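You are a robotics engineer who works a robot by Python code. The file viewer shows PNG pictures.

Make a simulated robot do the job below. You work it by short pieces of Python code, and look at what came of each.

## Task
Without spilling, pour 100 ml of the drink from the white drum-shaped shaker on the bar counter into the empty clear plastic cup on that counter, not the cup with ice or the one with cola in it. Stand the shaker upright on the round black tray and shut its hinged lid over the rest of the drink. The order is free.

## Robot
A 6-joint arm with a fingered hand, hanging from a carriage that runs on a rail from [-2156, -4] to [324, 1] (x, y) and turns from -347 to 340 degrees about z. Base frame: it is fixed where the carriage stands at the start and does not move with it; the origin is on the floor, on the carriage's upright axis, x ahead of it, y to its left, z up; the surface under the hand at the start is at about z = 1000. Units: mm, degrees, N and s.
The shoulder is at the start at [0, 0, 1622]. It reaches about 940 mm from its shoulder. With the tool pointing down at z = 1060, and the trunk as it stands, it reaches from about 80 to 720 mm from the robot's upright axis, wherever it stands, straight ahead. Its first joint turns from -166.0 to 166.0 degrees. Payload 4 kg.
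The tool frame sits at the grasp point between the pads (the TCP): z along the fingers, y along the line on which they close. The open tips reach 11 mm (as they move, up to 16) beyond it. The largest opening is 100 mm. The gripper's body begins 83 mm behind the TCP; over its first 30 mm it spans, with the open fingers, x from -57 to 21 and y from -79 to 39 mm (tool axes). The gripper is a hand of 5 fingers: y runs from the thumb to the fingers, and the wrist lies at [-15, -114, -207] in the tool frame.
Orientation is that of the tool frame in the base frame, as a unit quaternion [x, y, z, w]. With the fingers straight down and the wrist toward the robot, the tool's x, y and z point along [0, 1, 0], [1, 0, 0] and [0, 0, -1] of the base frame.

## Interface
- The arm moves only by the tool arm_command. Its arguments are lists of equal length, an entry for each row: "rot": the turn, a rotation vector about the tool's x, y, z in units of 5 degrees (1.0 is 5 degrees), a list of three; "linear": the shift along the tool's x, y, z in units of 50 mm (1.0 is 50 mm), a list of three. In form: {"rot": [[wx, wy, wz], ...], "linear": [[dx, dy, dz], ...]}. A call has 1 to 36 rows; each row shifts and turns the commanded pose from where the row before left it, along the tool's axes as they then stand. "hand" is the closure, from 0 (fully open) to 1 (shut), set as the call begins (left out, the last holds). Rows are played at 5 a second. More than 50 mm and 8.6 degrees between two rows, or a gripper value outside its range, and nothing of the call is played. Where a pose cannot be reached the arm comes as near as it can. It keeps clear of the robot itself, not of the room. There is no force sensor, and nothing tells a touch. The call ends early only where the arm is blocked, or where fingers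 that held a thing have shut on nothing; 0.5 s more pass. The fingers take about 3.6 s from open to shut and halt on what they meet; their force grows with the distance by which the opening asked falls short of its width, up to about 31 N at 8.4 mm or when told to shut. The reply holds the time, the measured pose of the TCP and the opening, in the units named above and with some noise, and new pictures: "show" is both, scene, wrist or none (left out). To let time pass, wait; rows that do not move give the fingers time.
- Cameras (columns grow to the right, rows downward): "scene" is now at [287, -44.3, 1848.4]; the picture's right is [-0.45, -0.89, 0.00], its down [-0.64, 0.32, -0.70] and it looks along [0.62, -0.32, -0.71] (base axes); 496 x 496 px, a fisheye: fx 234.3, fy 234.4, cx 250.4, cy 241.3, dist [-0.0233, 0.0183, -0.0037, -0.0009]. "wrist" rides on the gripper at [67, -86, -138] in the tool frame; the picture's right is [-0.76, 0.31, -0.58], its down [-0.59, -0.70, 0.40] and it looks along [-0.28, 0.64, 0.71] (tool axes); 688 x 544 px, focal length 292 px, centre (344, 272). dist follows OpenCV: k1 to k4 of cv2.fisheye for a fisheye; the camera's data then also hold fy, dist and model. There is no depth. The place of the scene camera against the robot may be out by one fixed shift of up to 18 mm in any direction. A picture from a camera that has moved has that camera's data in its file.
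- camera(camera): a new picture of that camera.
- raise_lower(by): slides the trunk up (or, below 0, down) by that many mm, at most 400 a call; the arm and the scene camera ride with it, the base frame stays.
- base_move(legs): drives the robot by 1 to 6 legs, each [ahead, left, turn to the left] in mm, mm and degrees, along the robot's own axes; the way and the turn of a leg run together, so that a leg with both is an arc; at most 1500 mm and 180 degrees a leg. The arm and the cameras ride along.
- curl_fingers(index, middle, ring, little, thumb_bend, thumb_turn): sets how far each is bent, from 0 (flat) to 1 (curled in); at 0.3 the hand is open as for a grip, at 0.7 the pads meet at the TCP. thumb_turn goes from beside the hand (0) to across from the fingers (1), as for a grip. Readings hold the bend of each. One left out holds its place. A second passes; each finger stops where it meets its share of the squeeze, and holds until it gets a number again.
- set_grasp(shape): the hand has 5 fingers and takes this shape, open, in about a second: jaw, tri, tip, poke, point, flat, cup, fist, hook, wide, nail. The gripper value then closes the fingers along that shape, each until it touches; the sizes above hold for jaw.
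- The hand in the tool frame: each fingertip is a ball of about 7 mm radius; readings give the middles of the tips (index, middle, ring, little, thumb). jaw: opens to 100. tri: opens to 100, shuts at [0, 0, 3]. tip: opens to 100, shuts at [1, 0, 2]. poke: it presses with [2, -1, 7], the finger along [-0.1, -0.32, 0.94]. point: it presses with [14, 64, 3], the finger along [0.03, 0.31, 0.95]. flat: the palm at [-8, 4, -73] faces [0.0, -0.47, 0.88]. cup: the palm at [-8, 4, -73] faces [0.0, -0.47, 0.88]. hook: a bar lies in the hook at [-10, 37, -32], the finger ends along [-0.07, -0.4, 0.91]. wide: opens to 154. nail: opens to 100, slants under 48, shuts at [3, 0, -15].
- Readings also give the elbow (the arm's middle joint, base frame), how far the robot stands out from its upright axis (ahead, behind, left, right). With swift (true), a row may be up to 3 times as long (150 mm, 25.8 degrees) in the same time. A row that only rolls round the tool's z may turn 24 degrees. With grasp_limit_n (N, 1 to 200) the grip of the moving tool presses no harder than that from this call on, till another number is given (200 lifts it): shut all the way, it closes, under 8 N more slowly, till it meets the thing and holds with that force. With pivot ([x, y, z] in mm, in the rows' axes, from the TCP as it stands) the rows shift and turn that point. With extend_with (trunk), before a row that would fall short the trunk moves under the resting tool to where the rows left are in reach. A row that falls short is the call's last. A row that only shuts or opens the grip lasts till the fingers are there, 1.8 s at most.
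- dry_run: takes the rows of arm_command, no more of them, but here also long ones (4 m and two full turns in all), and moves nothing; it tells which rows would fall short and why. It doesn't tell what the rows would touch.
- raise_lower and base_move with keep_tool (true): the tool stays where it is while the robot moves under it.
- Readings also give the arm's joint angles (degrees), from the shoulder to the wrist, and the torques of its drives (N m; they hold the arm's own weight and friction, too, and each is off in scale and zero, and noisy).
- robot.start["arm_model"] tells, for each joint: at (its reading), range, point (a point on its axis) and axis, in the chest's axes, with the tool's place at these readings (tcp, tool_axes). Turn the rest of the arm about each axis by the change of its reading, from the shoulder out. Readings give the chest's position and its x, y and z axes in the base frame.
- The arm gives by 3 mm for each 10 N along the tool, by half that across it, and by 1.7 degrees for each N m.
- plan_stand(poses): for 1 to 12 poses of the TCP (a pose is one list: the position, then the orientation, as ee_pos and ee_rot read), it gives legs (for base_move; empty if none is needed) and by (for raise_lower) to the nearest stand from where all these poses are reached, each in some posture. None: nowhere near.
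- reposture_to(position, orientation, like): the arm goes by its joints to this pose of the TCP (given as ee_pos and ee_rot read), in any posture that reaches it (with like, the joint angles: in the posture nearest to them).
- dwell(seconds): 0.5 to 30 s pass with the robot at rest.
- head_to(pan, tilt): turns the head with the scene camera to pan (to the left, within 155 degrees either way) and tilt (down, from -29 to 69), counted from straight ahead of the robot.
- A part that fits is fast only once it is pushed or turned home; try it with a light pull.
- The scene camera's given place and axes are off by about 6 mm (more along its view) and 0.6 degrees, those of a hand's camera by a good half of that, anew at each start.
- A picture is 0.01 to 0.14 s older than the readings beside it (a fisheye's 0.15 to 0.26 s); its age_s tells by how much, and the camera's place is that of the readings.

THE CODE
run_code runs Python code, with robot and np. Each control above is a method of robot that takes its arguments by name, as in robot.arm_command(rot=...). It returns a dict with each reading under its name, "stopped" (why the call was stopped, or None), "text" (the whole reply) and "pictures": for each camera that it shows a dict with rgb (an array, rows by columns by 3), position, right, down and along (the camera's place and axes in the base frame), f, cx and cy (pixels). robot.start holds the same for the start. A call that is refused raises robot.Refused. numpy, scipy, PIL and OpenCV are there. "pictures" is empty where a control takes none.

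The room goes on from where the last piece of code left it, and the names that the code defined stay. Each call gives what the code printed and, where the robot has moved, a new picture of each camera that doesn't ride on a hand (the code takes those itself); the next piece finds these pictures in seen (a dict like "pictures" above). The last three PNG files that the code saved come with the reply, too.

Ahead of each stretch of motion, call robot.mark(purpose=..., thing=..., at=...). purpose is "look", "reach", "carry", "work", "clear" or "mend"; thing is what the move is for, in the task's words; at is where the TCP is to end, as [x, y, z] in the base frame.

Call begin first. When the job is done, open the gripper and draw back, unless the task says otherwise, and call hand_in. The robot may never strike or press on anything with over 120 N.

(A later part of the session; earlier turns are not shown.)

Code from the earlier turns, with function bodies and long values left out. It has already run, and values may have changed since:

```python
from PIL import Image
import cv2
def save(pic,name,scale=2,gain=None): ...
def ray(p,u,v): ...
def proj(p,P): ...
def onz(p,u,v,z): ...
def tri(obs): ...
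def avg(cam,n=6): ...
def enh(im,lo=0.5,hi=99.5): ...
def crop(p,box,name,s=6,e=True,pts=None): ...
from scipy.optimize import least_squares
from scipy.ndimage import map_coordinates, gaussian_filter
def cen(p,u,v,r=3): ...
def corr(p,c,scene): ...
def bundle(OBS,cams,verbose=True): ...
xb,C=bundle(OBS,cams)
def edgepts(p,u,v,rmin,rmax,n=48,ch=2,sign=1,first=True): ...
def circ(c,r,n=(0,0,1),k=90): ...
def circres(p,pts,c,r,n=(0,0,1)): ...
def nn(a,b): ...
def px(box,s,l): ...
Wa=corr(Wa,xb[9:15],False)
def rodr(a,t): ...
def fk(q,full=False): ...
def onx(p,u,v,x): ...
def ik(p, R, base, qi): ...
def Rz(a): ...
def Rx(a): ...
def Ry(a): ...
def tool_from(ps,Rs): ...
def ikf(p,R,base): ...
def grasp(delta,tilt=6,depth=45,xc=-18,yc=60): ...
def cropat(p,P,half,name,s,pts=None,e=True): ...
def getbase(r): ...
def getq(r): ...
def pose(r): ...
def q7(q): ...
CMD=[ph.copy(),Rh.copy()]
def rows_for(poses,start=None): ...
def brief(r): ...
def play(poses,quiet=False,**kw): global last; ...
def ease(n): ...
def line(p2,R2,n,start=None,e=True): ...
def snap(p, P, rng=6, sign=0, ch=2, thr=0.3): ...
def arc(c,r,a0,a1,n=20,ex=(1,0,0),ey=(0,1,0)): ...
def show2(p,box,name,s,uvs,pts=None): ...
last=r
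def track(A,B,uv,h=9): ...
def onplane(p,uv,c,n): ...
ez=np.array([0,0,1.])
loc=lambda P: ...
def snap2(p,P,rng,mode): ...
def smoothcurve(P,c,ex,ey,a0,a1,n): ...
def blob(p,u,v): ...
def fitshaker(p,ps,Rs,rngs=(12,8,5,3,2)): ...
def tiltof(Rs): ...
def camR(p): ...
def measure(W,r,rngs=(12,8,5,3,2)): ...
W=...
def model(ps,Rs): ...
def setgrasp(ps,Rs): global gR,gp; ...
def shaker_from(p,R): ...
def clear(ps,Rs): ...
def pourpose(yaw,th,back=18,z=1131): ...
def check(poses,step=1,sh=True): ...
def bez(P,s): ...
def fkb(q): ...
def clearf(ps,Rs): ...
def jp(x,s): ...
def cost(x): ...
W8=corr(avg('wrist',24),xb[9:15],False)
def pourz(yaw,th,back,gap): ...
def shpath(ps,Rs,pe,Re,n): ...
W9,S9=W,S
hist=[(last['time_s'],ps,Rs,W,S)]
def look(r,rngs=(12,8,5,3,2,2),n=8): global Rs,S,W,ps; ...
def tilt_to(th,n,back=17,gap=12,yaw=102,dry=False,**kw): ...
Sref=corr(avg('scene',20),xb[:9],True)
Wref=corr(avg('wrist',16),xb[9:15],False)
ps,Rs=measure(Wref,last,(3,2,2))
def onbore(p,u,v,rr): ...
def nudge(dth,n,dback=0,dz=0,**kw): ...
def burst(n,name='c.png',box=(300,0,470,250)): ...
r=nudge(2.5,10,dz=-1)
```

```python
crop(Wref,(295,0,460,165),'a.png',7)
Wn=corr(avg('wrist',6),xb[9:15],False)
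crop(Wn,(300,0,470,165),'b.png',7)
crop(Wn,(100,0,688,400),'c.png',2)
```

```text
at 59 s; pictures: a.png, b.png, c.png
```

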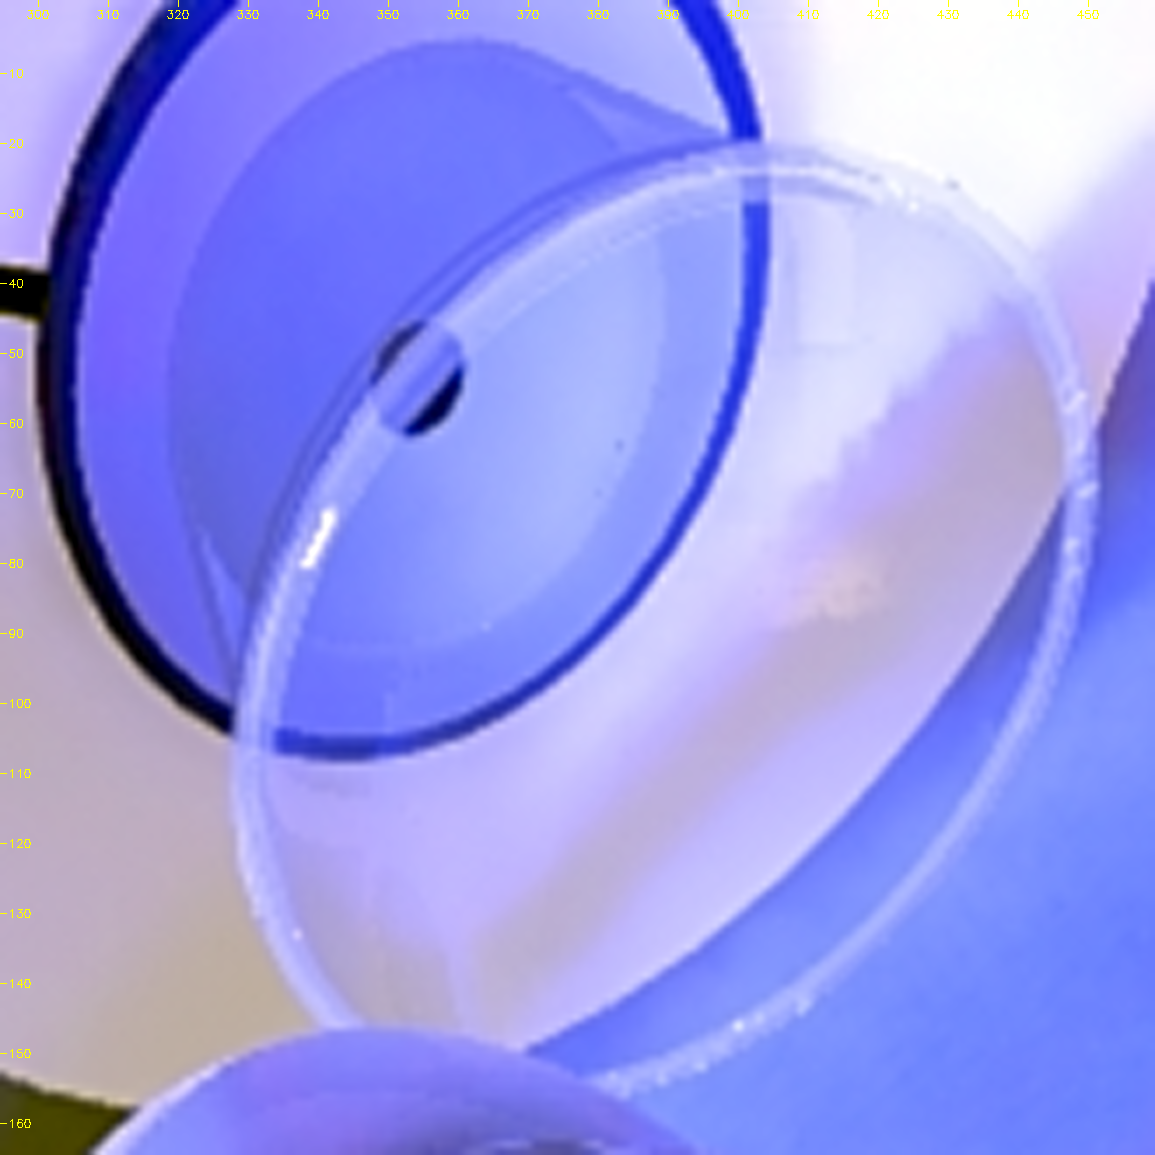

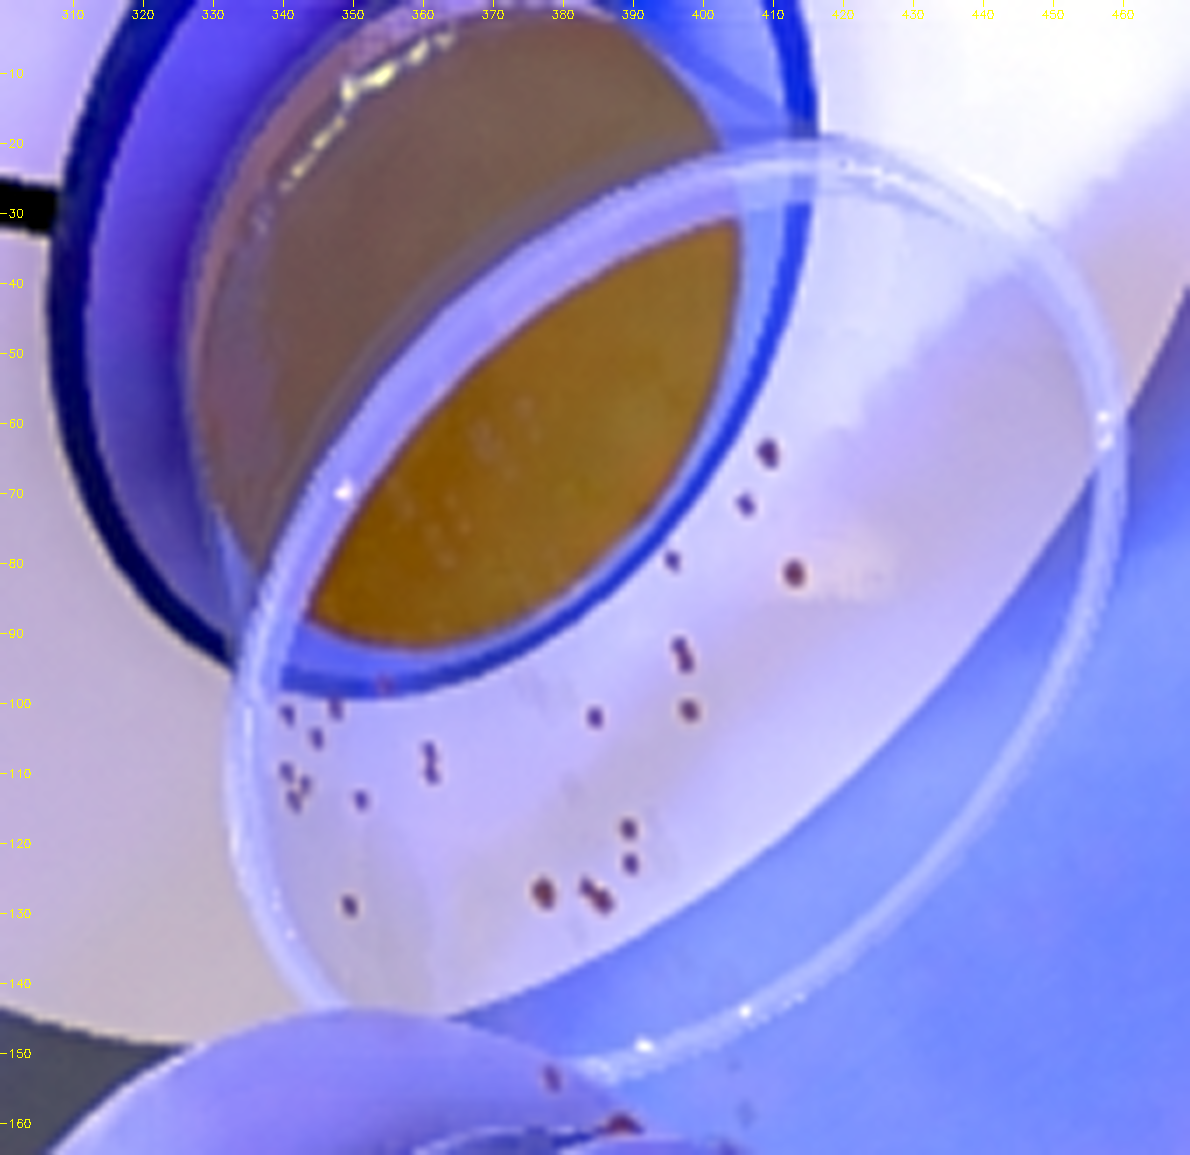

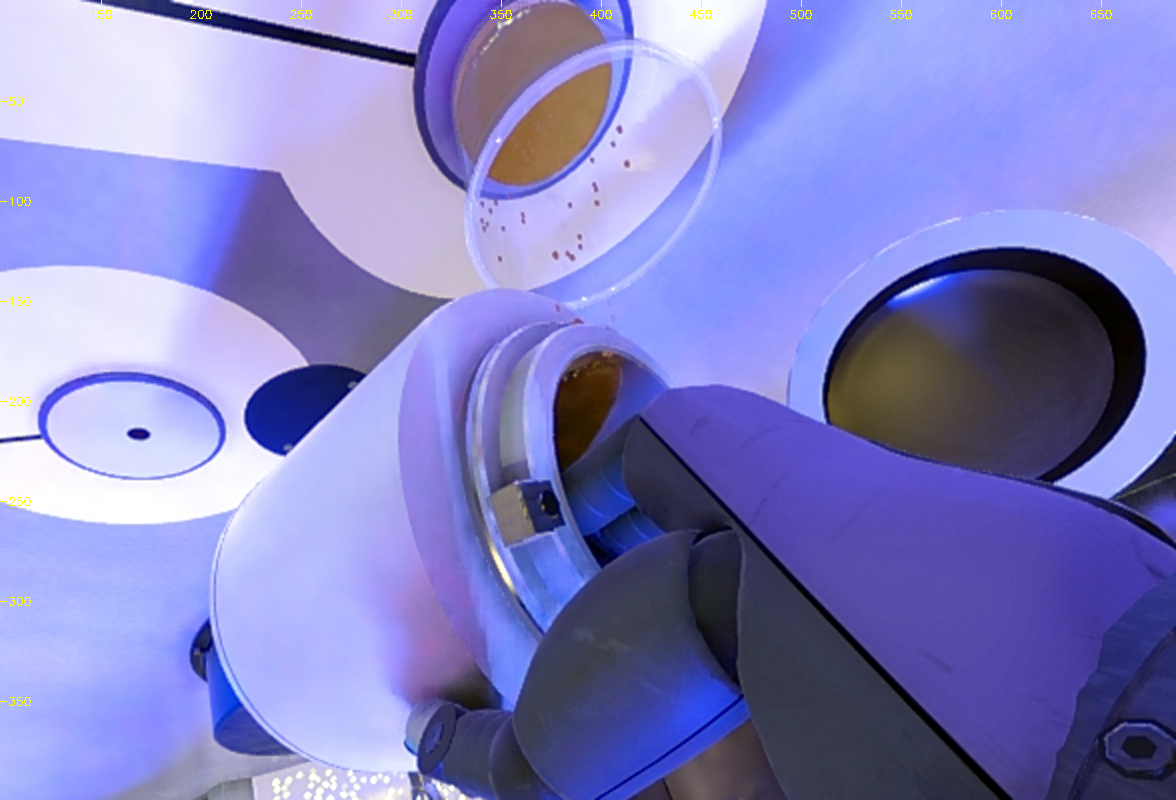

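```python
np.set_printoptions(precision=2,suppress=True,linewidth=200)
b=(295,0)
botR=px(b,7,[(167,410),(178,300),(220,190),(290,110),(380,55),(465,39),(600,118),(665,290),(652,410),(610,500),(550,585),(480,632),(400,650),(330,642),(200,530),(235,580)])
rimR=px(b,7,[(232,780),(240,680),(275,550),(340,425),(450,300),(560,215),(680,160),(780,145),(890,162),(990,220),(1060,320),(1098,470),(1085,620),(1030,760),(930,900),(800,1015),(680,1075),(240,870),(270,955),(315,1020)])
rimRi=px(b,7,[(1062,480),(1055,600),(1005,740),(910,880),(780,995),(660,1058),(268,780),(290,910),(340,995)])
def ringedges(p,c,r,a0,a1,sign,rng=3,n=60):
    P=arc(c,r,a0,a1,n); uv=proj(p,P); nrm=proj(p,arc(c,r+.5,a0,a1,n))-uv; t=np.gradient(uv,axis=0); t/=np.linalg.norm(t,axis=1)[:,None]
    N=np.c_[t[:,1],-t[:,0]]; N*=np.sign((N*nrm).sum(1))[:,None]
    g=p['rgb'][...,:2].sum(2) if abs(sign)==1 else p['rgb'][...,2]-p['rgb'][...,0]; rs=np.arange(-rng,rng+.01,.1); out=[]
    for a,b_ in zip(uv,N):
        if a[1]<rng+2: continue
        d=np.sign(sign)*gaussian_filter(np.gradient(map_coordinates(g,[a[1]+rs*b_[1],a[0]+rs*b_[0]],order=1)),6); out.append(a+rs[np.argmax(d)]*b_)
    return np.array(out)
# multi-view: dot on the puck and rim
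Z0=1008.5
sb=least_squares(lambda x:circres(Wref,botR,[x[0],x[1],Z0],x[2]),[497,-504,31]); print('bottom',sb.x,np.abs(sb.fun).mean())
so=least_squares(lambda x:np.r_[circres(Wref,rimR,[*sb.x[:2],x[0]],x[1]),circres(Wref,rimRi,[*sb.x[:2],x[0]],x[2])],[1078,47,44]); print('rim',so.x,np.abs(so.fun).mean())
ro=px(b,7,[(37,380),(55,200),(120,50),(60,540),(130,660),(200,720),(350,762),(500,720),(640,615),(730,460),(770,270),(755,100)])
ri=px(b,7,[(75,380),(100,200),(170,60),(95,530),(160,650),(350,740),(500,700),(630,595),(712,440),(743,260),(728,100)])
s1=least_squares(lambda x:circres(Wref,ro,[*sb.x[:2],x[0]],x[1]),[1003,45]); s2=least_squares(lambda x:circres(Wref,ri,[*sb.x[:2],x[0]],x[1]),[1006,42]); print('ring',s1.x,np.abs(s1.fun).mean(),s2.x,np.abs(s2.fun).mean())
# wall silhouette -> radius at heights
for u,v in px(b,7,[(560,65),(640,98),(720,130),(205,570),(228,660)]):
    d=ray(Wref,u,v); zs=np.arange(Z0,Z0+70,.5); X=Wref['position']+np.outer((zs-Wref['position'][2])/d[2],d); rr=np.linalg.norm(X[:,:2]-sb.x[:2],axis=1)
    sl=(rr-sb.x[2])/(zs-Z0+1e-6); i=np.argmin(sl[4:])+4; print('slope',sl[i].round(3),'at h',zs[i]-Z0)
print('dot',tri([(W8,296.3,148.6),(W9,327.5,99.2),(hist[1][3],342.3,78.3),(Wref,354.2,53.5),(Wa,348,481.2)]))
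print('cam',Wref['position'])
```

```text
bottom [ 491.69 -504.65   30.76] 0.6274205146777614
rim [1080.04   45.91   42.57] 0.7748216070077782
ring [1006.12   45.96] 0.4617743424028136 [1007.48   42.06] 0.39330451245330916
slope 0.151 at h 5.5
slope 0.162 at h 24.0
slope 0.165 at h 40.0
slope 0.146 at h 15.5
slope 0.157 at h 34.0
dot (array([ 496.14, -504.88, 1005.46]), [np.float64(1.0447960182897402), np.float64(0.9105533482948254), np.float64(1.4096565666222272), np.float64(2.5821421391234587), np.float64(5.0731302476092335)])
cam [ 336.77 -503.63 1264.15]
at 59 s; pictures: none, as the robot has not moved
```

```python
Z0=1005.5
cb=least_squares(lambda x:circres(Wref,botR,[x[0],x[1],Z0],x[2]),[497,-504,31]).x
def ringfit(p,c0):
    e=ringedges(p,[*c0,Z0-1],42.6,130,235,1,4); return e
eR=ringfit(Wref,cb[:2]); rf=least_squares(lambda x:circres(Wref,eR,[x[0],x[1],Z0-1],42.6),cb[:2],loss='cauchy',f_scale=.3); OFF=cb[:2]-rf.x; print(cb,OFF,np.median(np.abs(rf.fun)))
def vol(h,t=1.5,r0=30.5,k=.163): return np.pi*((r0+k*h)**3-(r0+k*t)**3)/(3*k)/1000
cc=cb[:2].copy()
def level(p,name=None):
    global cc
    c=cc-OFF
    for rng in(5,2.5):
        e=ringedges(p,[*c,Z0-1],42.6,130,235,1,rng); c=least_squares(lambda x:np.r_[circres(p,e,[x[0],x[1],Z0-1],42.6),(x-c)*.1],c,loss='cauchy',f_scale=.3).x
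    cc=c+OFF
    g=p['rgb'][...,2]-p['rgb'][...,0]; hs=np.arange(0,50,.25)
    prof=[]
    for h in hs:
        uv=proj(p,arc([*cc,Z0+h],30.5+.163*h,-45,25,30)); prof.append(np.median(map_coordinates(g,[uv[:,1],uv[:,0]],order=1)))
    h=hs[np.argmax(gaussian_filter(np.gradient(prof),2))]
    el=ringedges(p,[*cc,Z0+h],30.5+.163*h,-62,62,2,3)
    s=least_squares(lambda x:circres(p,el,[cc[0],cc[1]+x[1],Z0+x[0]],30.5+.163*x[0]),[h,0],loss='cauchy',f_scale=.3)
    print('LEVEL h %.1f / %.1f dy %.1f -> %.1f ml'%(h,s.x[0],s.x[1],vol(s.x[0])),'cup',cc,'res',np.median(np.abs(s.fun)).round(2))
    if name: show2(p,(295,0,500,200),name,5,np.r_[e,el],circ([*cc,Z0+72.4],46.4,k=40))
    return s.x[0]
level(Wn)
r=nudge(2.3,10,dback=-9,dz=1); burst(4); look(r,n=3); level(W,'a.png')
```

```text
[ 493.5  -504.66   31.12] [1.8  2.87] 0.18525522433153313
LEVEL h 11.2 / 11.2 dy -1.5 -> 30.3 ml cup [ 490.96 -503.09] res 0.15
t 64.6 stop None pos [ 468.  -579.9 1215. ] err [-1.28  0.72  0.12] [-0.1, 0.25, 0.08] open 20.7 
 q [56.8, 21.2, 0.0, 82.5, -10.4, -46.2, -130.6] tau [-0.54, 33.17, -0.8, 10.61, 0.34, 3.83, -0.36] chest [75.6, 1.4, 1623.3]
mouth [ 500.57 -521.08 1179.84] tilt (79.3, 102.2) res [0.25, 0.11, 0.09, True] in-hand turn [0.8, -10.93, 7.68] 
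  tips r [39.67 43.29 42.61 34.29 88.76] depth [-50.27 -48.22 -41.89 -22.04 -46.05] az [120.83 145.74 167.66 212.24 136.33]
  lip-cup [ 1.8  -7.41 58.62] dir -0.2 clear (14, 66)
LEVEL h 21.0 / 20.5 dy -2.2 -> 62.1 ml cup [ 492.74 -503.82] res 0.32
at 70 s; pictures: scene, c.png, b.png, a.png
```

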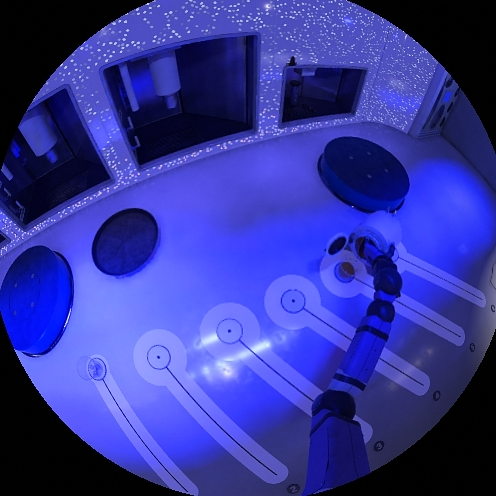

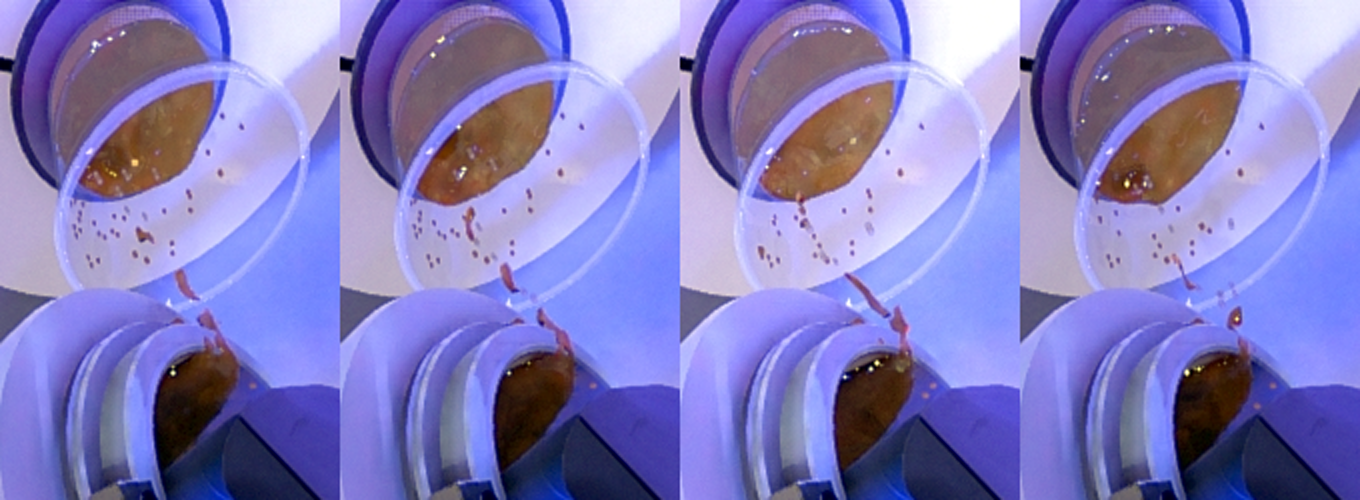

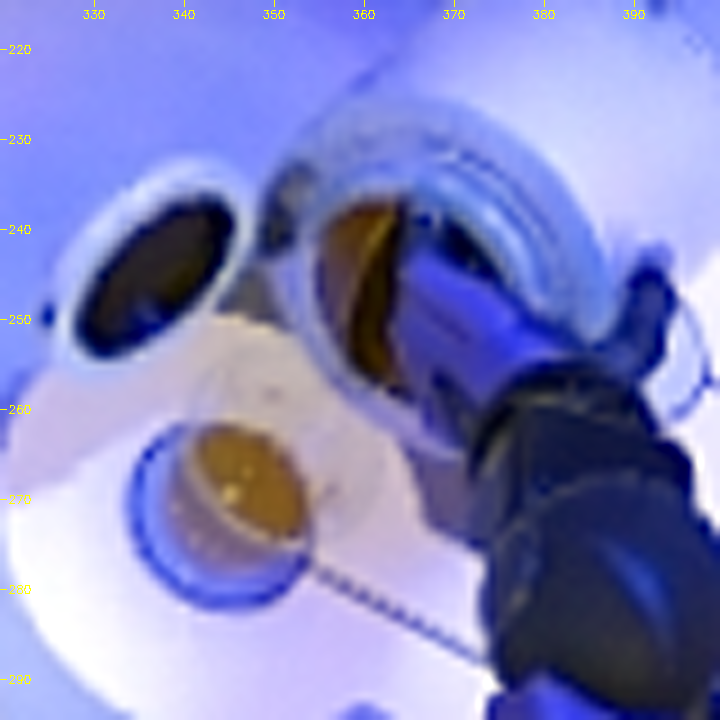

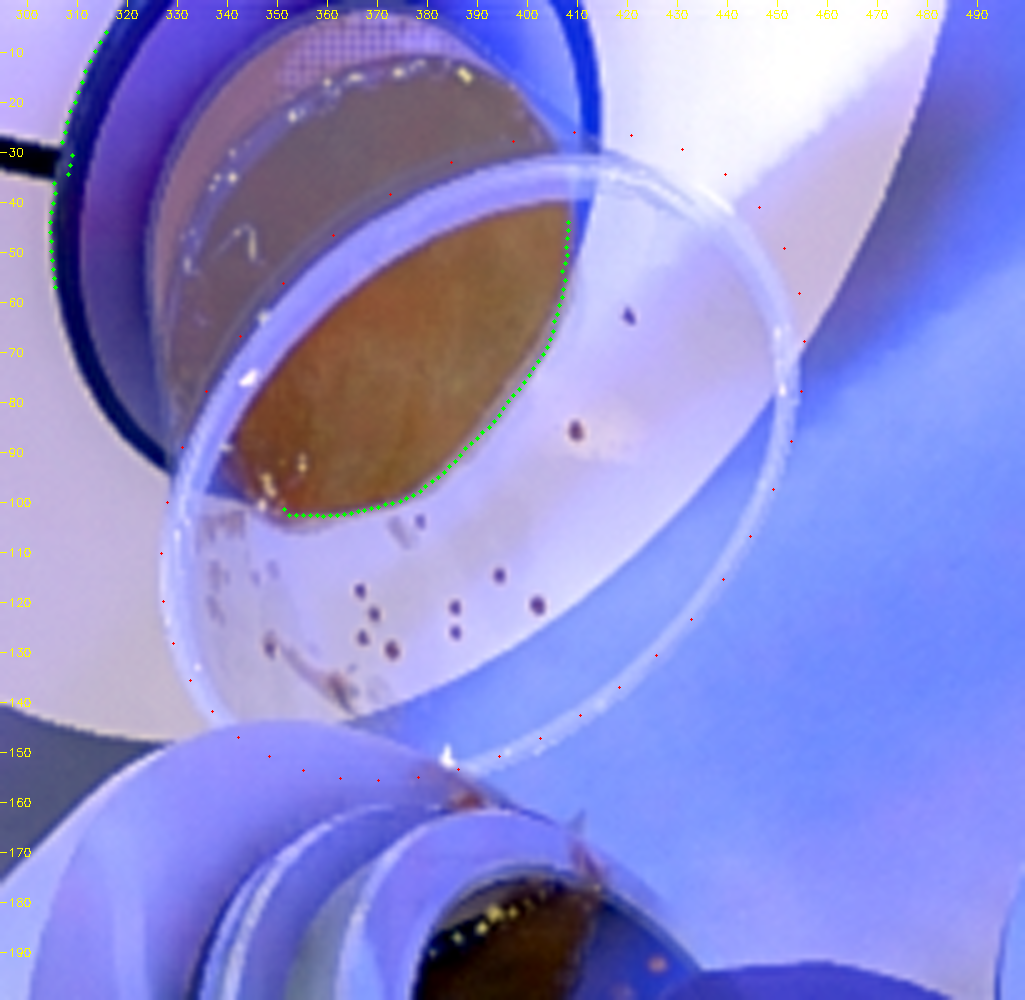

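```python
r=nudge(0,5,dback=-9,dz=0.5)
RARC=[(46.5,Z0-2.5,1,135,172),(46.5,Z0-2.5,1,192,255),(42.6,Z0-1,-1,135,255),(46.5,Z0-2.5,1,45,62)]
def ringobs(p,c,rng):
    out=[]
    for r_,z,sg,a0,a1 in RARC: out.append(ringedges(p,[*c,z],r_,a0,a1,sg,rng,n=max(8,(a1-a0)//3)))
    return out
def ringcentre(p,c):
    for rng in(4,3,2):
        ob=ringobs(p,c,rng)
        s=least_squares(lambda x:np.concatenate([circres(p,e,[x[0],x[1],a[1]],a[0]) for e,a in zip(ob,RARC) if len(e)]),c,loss='cauchy',f_scale=.3); c=s.x
    return c,np.concatenate([e for e in ob if len(e)]),np.median(np.abs(s.fun))
c_,_,res=ringcentre(Wref,cb[:2]); OFF=cb[:2]-c_; print(OFF,res); cc=cb[:2].copy()
def level(p,name=None):
    global cc
    c,e,rres=ringcentre(p,cc-OFF); cc=c+OFF
    g=p['rgb'][...,2]-p['rgb'][...,0]; hs=np.arange(0,50,.25); prof=[]
    for h in hs:
        uv=proj(p,arc([*cc,Z0+h],30.5+.163*h,-45,25,30)); prof.append(np.median(map_coordinates(g,[uv[:,1],uv[:,0]],order=1)))
    h=hs[np.argmax(gaussian_filter(np.gradient(prof),2))]
    el=ringedges(p,[*cc,Z0+h],30.5+.163*h,-62,62,2,3)
    s=least_squares(lambda x:circres(p,el,[cc[0],cc[1]+x[1],Z0+x[0]],30.5+.163*x[0]),[h,0],loss='cauchy',f_scale=.3)
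    print('LEVEL h %.1f / %.1f dy %.1f -> %.1f ml'%(h,s.x[0],s.x[1],vol(s.x[0])),'cup',cc,'res',rres.round(2),np.median(np.abs(s.fun)).round(2))
    if name: show2(p,(290,0,480,200),name,5,np.r_[e,el],circ([*cc,Z0+72.4],46.4,k=40))
    return s.x[0]
level(Wn); level(W)
burst(4); look(r,n=3); level(W,'a.png')
```

```text
t 74.4 stop None pos [ 467.6 -572.6 1215.7] err [ 0.22 -0.78  0.32] [-0.1, 0.25, 0.08] open 20.5 
 q [56.3, 19.9, 0.0, 84.6, -9.9, -46.9, -130.5] tau [0.33, 32.07, -0.55, 10.13, 0.24, 3.87, -0.31] chest [75.7, 1.3, 1623.3]
[-0.88  0.02] 0.22335600388488097
LEVEL h 9.8 / 9.5 dy -0.5 -> 24.9 ml cup [ 492.67 -504.12] res 0.24 0.11
LEVEL h 19.0 / 18.9 dy -0.9 -> 56.7 ml cup [ 494.62 -505.06] res 0.21 0.22
mouth [ 498.45 -511.88 1180.1 ] tilt (79.08, 102.3) res [0.2, 0.12, 0.1, True] in-hand turn [0.62, -11.08, 7.91] 
  tips r [39.2  43.49 43.36 35.75 88.17] depth [-52.25 -50.15 -43.82 -24.05 -46.76] az [122.71 147.49 169.18 212.78 137.42]
  lip-cup [-0.36  1.95 58.92] dir -0.5 clear (13, 65)
LEVEL h 24.8 / 24.7 dy -0.2 -> 77.6 ml cup [ 494.22 -504.67] res 0.2 0.12
at 81 s; pictures: scene, c.png, b.png, a.png
```

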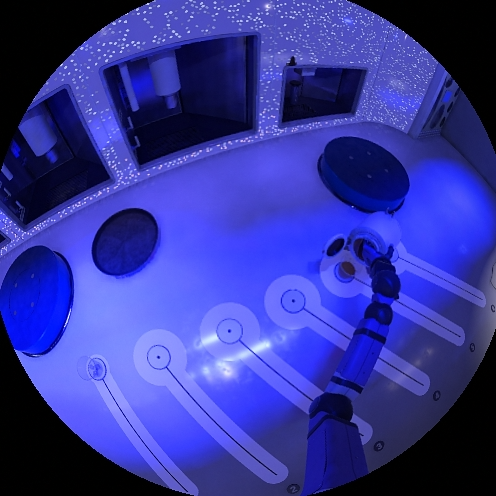

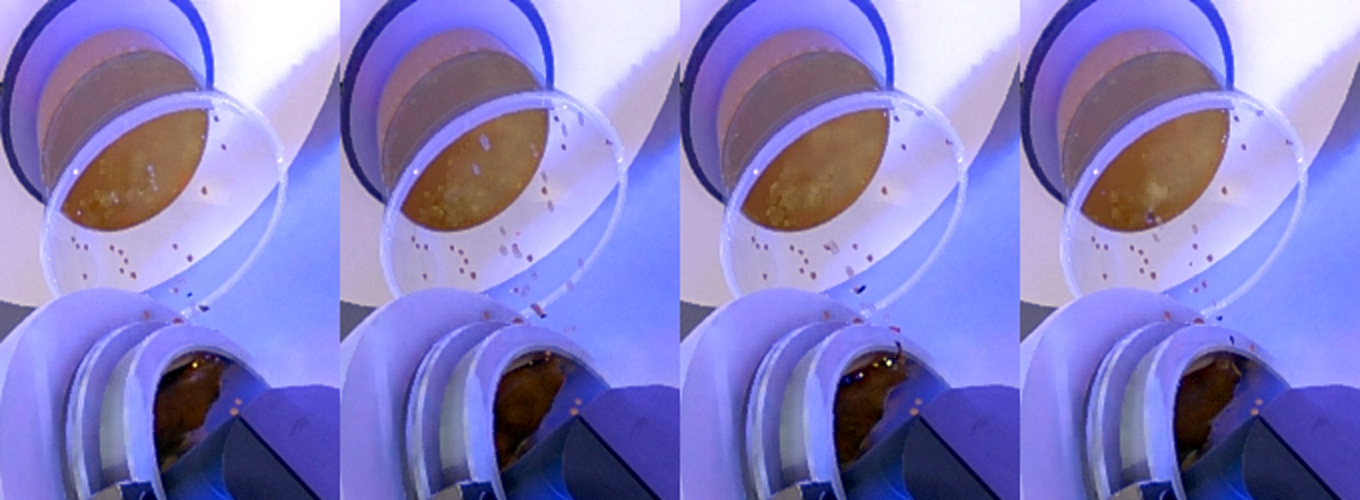

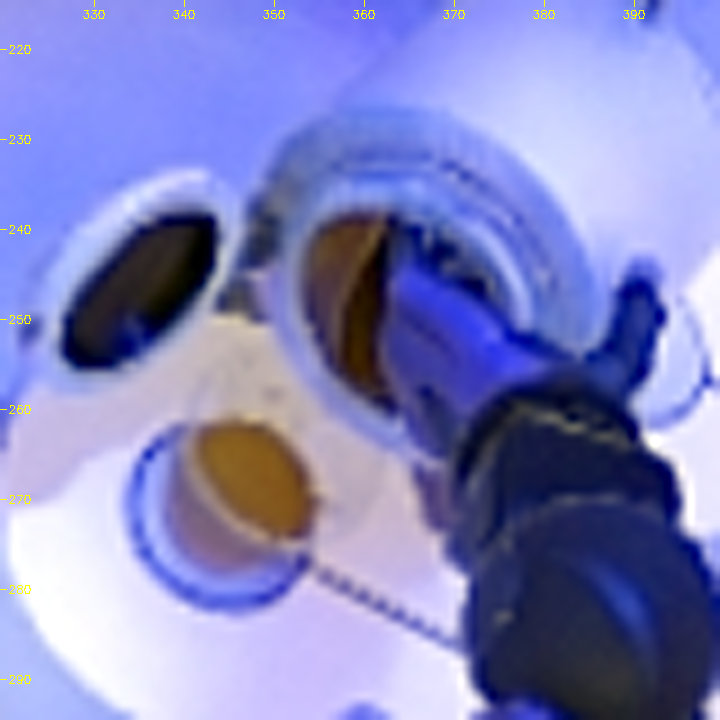

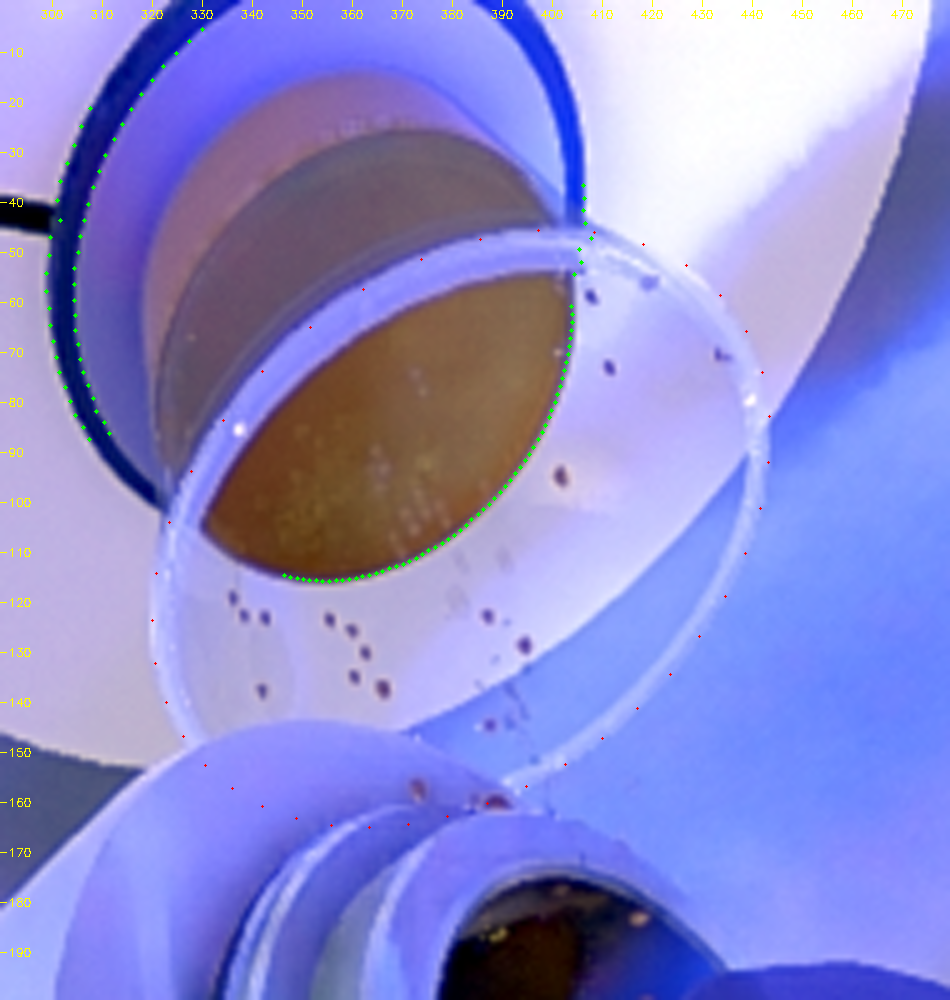

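```python
Wk=W
def quick():
    p=robot.camera(camera='wrist')['pictures']['wrist']; return corr({**p,'rgb':p['rgb'].astype(float)},xb[9:15],False)
v=vol(level(quick()))
if v<92: r=nudge(0.7 if v<85 else 0.4,4,dback=4)
vs=[]
for i in range(14):
    vs.append(vol(level(quick())))
    if len(vs)>1 and np.mean(vs[-2:])>=97.5: break
if np.mean(vs[-2:])>=97.5:
    r=nudge(-6,5,dz=5)
look(r,n=3); level(W,'a.png')
```

```text
LEVEL h 26.0 / 25.8 dy -0.2 -> 81.9 ml cup [ 494.22 -504.63] res 0.2 0.06
t 85.3 stop None pos [ 467.3 -575.  1215.8] err [-0.72 -0.22 -0.31] [-0.14, 0.04, 0.07] open 20.5 
 q [56.3, 20.1, 0.0, 83.8, -9.6, -45.6, -131.0] tau [-0.36, 33.21, -0.73, 10.41, 0.38, 3.88, -0.41] chest [75.6, 1.4, 1623.3]
LEVEL h 26.2 / 26.1 dy -0.2 -> 83.0 ml cup [ 494.48 -505.16] res 0.21 0.07
LEVEL h 26.2 / 26.2 dy -0.2 -> 83.5 ml cup [ 494.47 -505.14] res 0.19 0.14
LEVEL h 26.5 / 26.4 dy -0.4 -> 84.3 ml cup [ 494.46 -505.13] res 0.2 0.17
LEVEL h 26.8 / 26.6 dy -0.3 -> 84.7 ml cup [ 494.47 -505.15] res 0.2 0.12
LEVEL h 26.8 / 26.7 dy -0.2 -> 85.2 ml cup [ 494.47 -505.12] res 0.19 0.1
LEVEL h 27.0 / 26.8 dy -0.3 -> 85.5 ml cup [ 494.49 -505.13] res 0.2 0.1
LEVEL h 27.0 / 27.0 dy -0.3 -> 86.3 ml cup [ 494.48 -505.13] res 0.2 0.1
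LEVEL h 27.2 / 27.0 dy -0.3 -> 86.4 ml cup [ 494.44 -505.1 ] res 0.19 0.07
LEVEL h 27.0 / 27.0 dy -0.3 -> 86.4 ml cup [ 494.47 -505.12] res 0.19 0.08
LEVEL h 27.2 / 27.0 dy -0.3 -> 86.4 ml cup [ 494.45 -505.11] res 0.2 0.06
LEVEL h 27.0 / 26.9 dy -0.3 -> 86.2 ml cup [ 494.47 -505.12] res 0.18 0.1
LEVEL h 27.0 / 27.0 dy -0.3 -> 86.4 ml cup [ 494.44 -505.1 ] res 0.2 0.07
LEVEL h 27.0 / 27.0 dy -0.3 -> 86.3 ml cup [ 494.45 -505.1 ] res 0.2 0.1
LEVEL h 27.0 / 27.0 dy -0.3 -> 86.3 ml cup [ 494.46 -505.1 ] res 0.19 0.09
mouth [ 500.11 -515.99 1180.52] tilt (79.56, 102.1) res [0.3, 0.11, 0.1, True] in-hand turn [0.91, -11.37, 8.18] 
  tips r [38.79 43.42 41.74 34.16 89.14] depth [-50.66 -48.65 -44.4  -22.42 -45.52] az [120.44 145.22 167.74 211.59 135.13]
  lip-cup [ 1.4  -2.51 59.26] dir -0.6 clear (14, 67)
LEVEL h 27.0 / 27.0 dy -0.3 -> 86.3 ml cup [ 494.46 -505.1 ] res 0.2 0.07
at 90 s; pictures: scene, b.png, a.png
```

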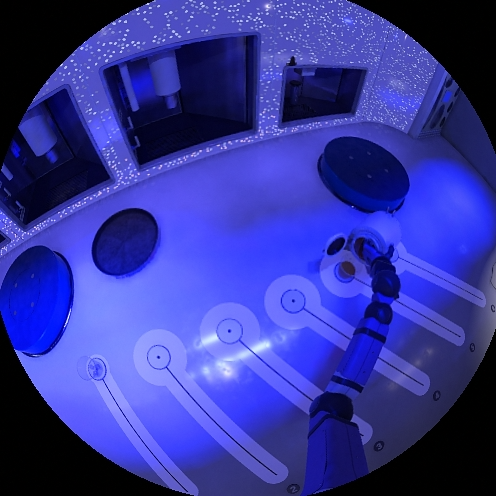

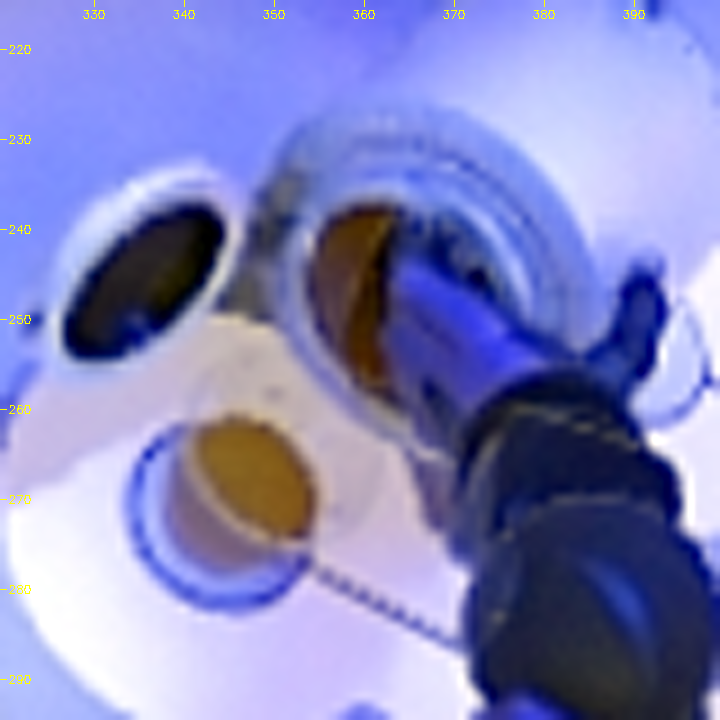

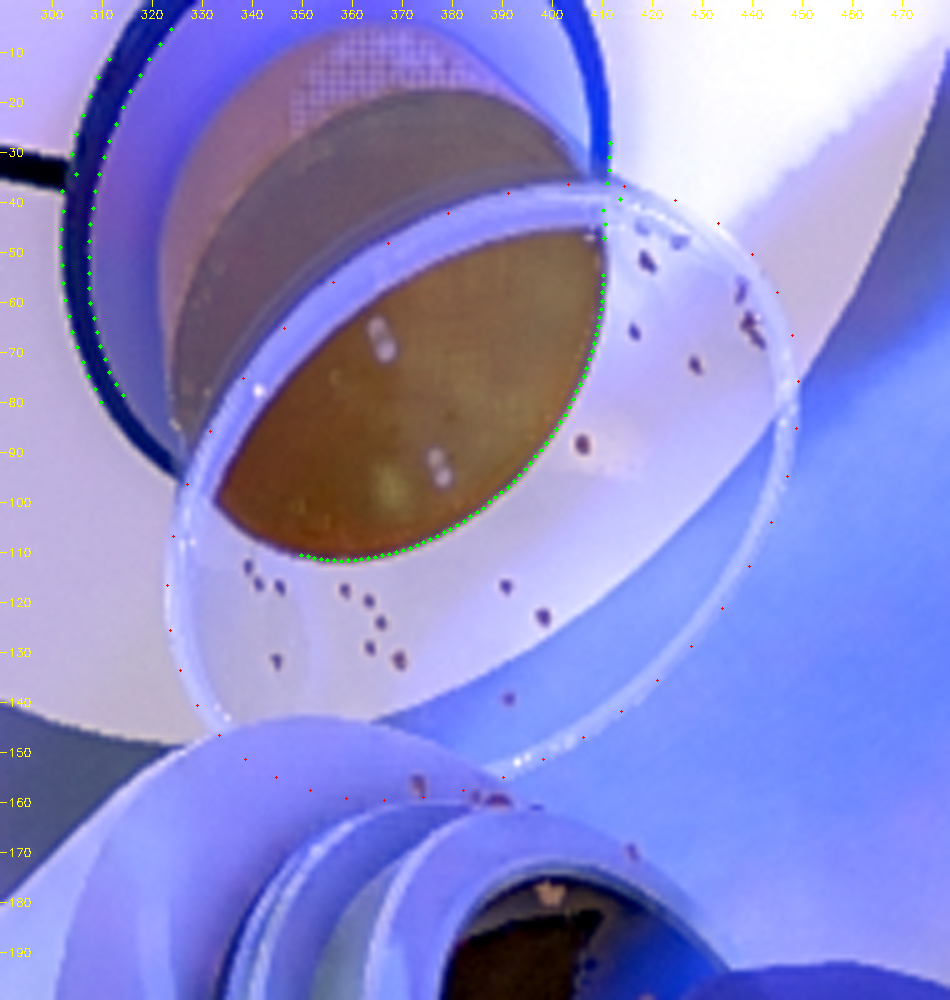

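```python
Wq=corr(avg('wrist',16),xb[9:15],False); Sq=corr(avg('scene',20),xb[:9],True)
h=level(Wq)
def edges_ch(p,c,r,a0,a1,fun,rng=3,n=40):
    P=arc(c,r,a0,a1,n); uv=proj(p,P); nrm=proj(p,arc(c,r+.5,a0,a1,n))-uv; t=np.gradient(uv,axis=0); t/=np.linalg.norm(t,axis=1)[:,None]
    N=np.c_[t[:,1],-t[:,0]]; N*=np.sign((N*nrm).sum(1))[:,None]; g=fun(p['rgb']); rs=np.arange(-rng,rng+.01,.1); out=[]
    for a,b_ in zip(uv,N):
        d=gaussian_filter(np.gradient(map_coordinates(g,[a[1]+rs*b_[1],a[0]+rs*b_[0]],order=1)),6); out.append(a+rs[np.argmax(d)]*b_)
    return np.array(out)
def crosscheck(Wq,Sq,h):
    ef=edges_ch(Wq,[*cc,Z0+h],30.5+.163*h,-85,62,lambda a:a.sum(2))
    en=edges_ch(Wq,[*cc,Z0+h],30.5+.163*h,140,205,lambda a:a[...,0])
    eb=edges_ch(Wq,[*cc,Z0+1],30.6,145,205,lambda a:a[...,2]-a[...,0])
    s=least_squares(lambda x:circres(Wq,np.r_[ef,en],[cc[0],cc[1]+x[2],Z0+x[0]],x[1]),[h,35,0],loss='cauchy',f_scale=.3); print('surface h,r,dy',s.x,np.median(np.abs(s.fun)))
    r0=s.x[1]-.163*s.x[0]
    s2=least_squares(lambda x:circres(Wq,eb,[*cc,Z0+x[0]],r0+.163*x[0]),[1.]); print('bottom t',s2.x,'r0',r0,'V',vol(s.x[0],s2.x[0],r0))
    show2(Wq,(295,0,455,160),'a.png',6,np.r_[ef,en,eb])
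    d=onz(Sref,*cen(Sref,344,271.2,2),Z0)
    es=edges_ch(Sq,[*d[:2],Z0+h],30.5+.163*h,-140,0,lambda a:a[...,2],1.5)
    s3=least_squares(lambda x:circres(Sq,es,[*d[:2],Z0+x[0]],30.5+.163*x[0]),[h]); print('scene h',s3.x,vol(s3.x[0]))
crosscheck(Wq,Sq,h)
crop(Wq,(312,0,400,100),'b.png',10)
```

```text
LEVEL h 27.0 / 27.0 dy -0.3 -> 86.4 ml cup [ 494.46 -505.11] res 0.2 0.08
surface h,r,dy [27.33 34.92 -0.24] 0.0795295391561773
bottom t [1.7] r0 30.463487093969775 V 86.9006838669008
scene h [28.24] 91.17974544096559
at 90 s; pictures: a.png, b.png
```

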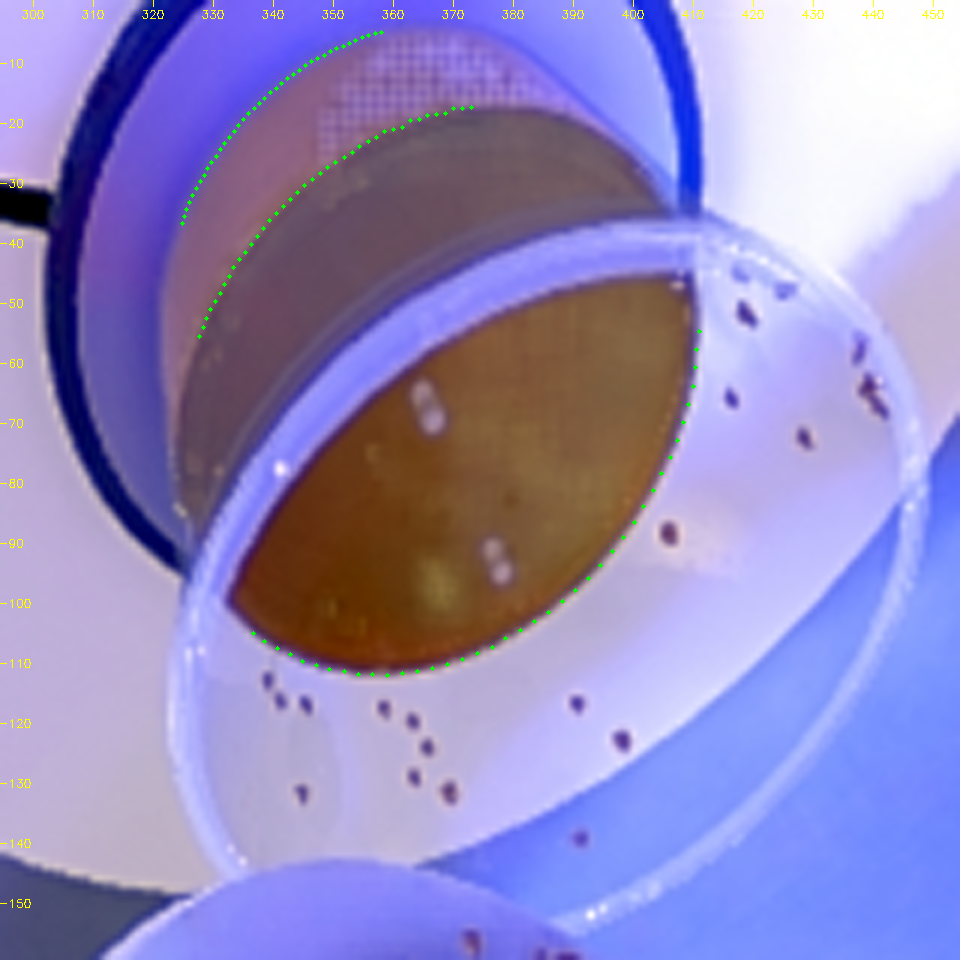

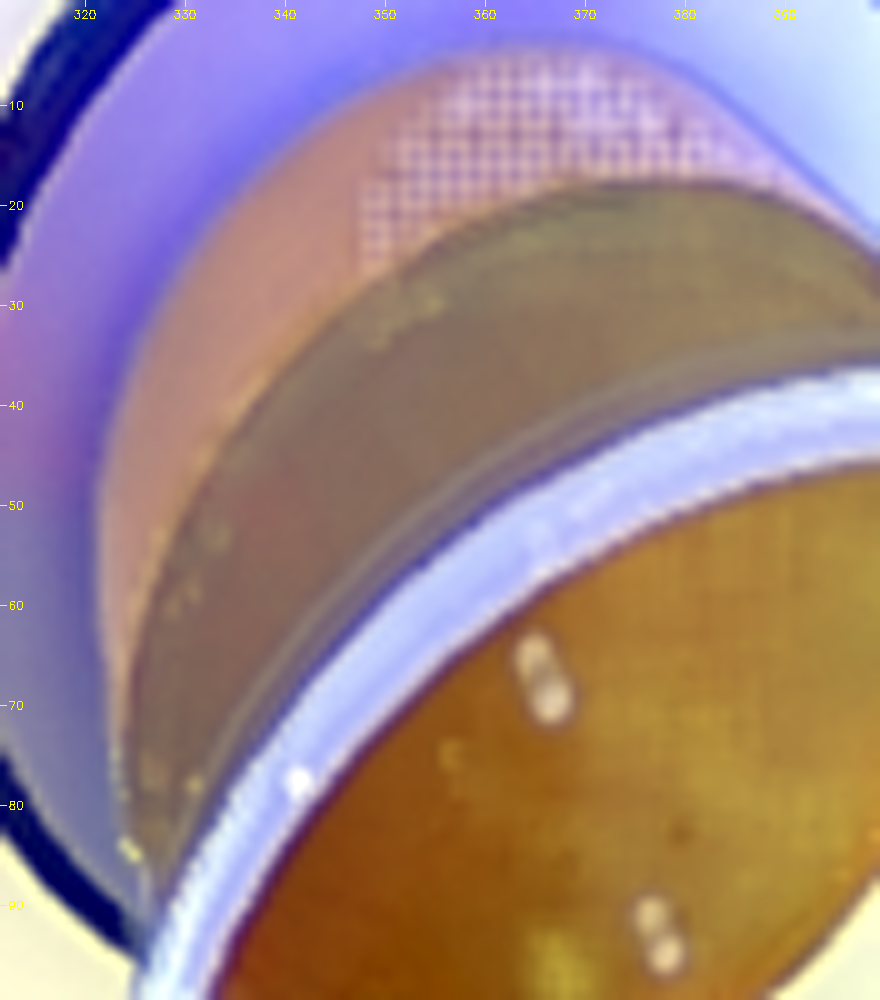

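```python
r=nudge(0.95,4,dback=2)
vs=[]; done=False
for i in range(24):
    vs.append(vol(level(quick())))
    if len(vs)>2 and np.mean(vs[-2:])+max(0,vs[-1]-vs[-3])*1.2>=99.3: done=True; break
    if len(vs)>8 and abs(vs[-1]-vs[-5])<0.15: break
if done: r=nudge(-7,5,dz=6)
look(r,n=3); level(W,'a.png')
```

```text
t 91.4 stop None pos [ 469.7 -576.7 1216.6] err [ 1.54 -1.27 -0.48] [0.1, -0.02, 0.15] open 20.6 
 q [56.3, 20.0, 0.0, 83.8, -9.4, -44.8, -131.4] tau [0.04, 32.67, -0.84, 9.98, 0.34, 3.84, -0.32] chest [75.6, 1.4, 1623.3]
LEVEL h 27.0 / 26.7 dy -0.6 -> 85.3 ml cup [ 492.17 -505.03] res 0.19 0.09
LEVEL h 26.8 / 26.7 dy -0.6 -> 85.3 ml cup [ 492.2  -505.01] res 0.2 0.07
LEVEL h 27.0 / 26.7 dy -0.5 -> 85.3 ml cup [ 492.2  -505.03] res 0.21 0.06
LEVEL h 27.0 / 26.7 dy -0.7 -> 85.3 ml cup [ 492.18 -505.  ] res 0.2 0.08
LEVEL h 27.0 / 26.7 dy -0.6 -> 85.4 ml cup [ 492.16 -504.99] res 0.21 0.08
LEVEL h 27.0 / 26.7 dy -0.6 -> 85.3 ml cup [ 492.19 -505.01] res 0.22 0.07
LEVEL h 27.0 / 26.7 dy -0.6 -> 85.4 ml cup [ 492.18 -504.99] res 0.19 0.08
LEVEL h 27.0 / 26.7 dy -0.6 -> 85.3 ml cup [ 492.2  -505.01] res 0.2 0.08
LEVEL h 27.0 / 26.7 dy -0.7 -> 85.2 ml cup [ 492.21 -505.02] res 0.2 0.08
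LEVEL h 27.0 / 26.7 dy -0.6 -> 85.4 ml cup [ 492.18 -505.01] res 0.2 0.06
mouth [ 498.82 -516.92 1180.06] tilt (80.26, 102.4) res [0.3, 0.1, 0.1, True] in-hand turn [0.57, -11.39, 7.33] 
  tips r [37.41 42.57 43.28 36.86 87.65] depth [-52.62 -50.32 -45.17 -24.26 -47.03] az [126.1  150.36 171.97 215.91 137.88]
  lip-cup [ 0.19 -3.99 58.71] dir 0.3 clear (15, 68)
LEVEL h 27.0 / 26.7 dy -0.7 -> 85.3 ml cup [ 492.17 -504.99] res 0.19 0.09
at 92 s; pictures: scene, b.png, a.png
```

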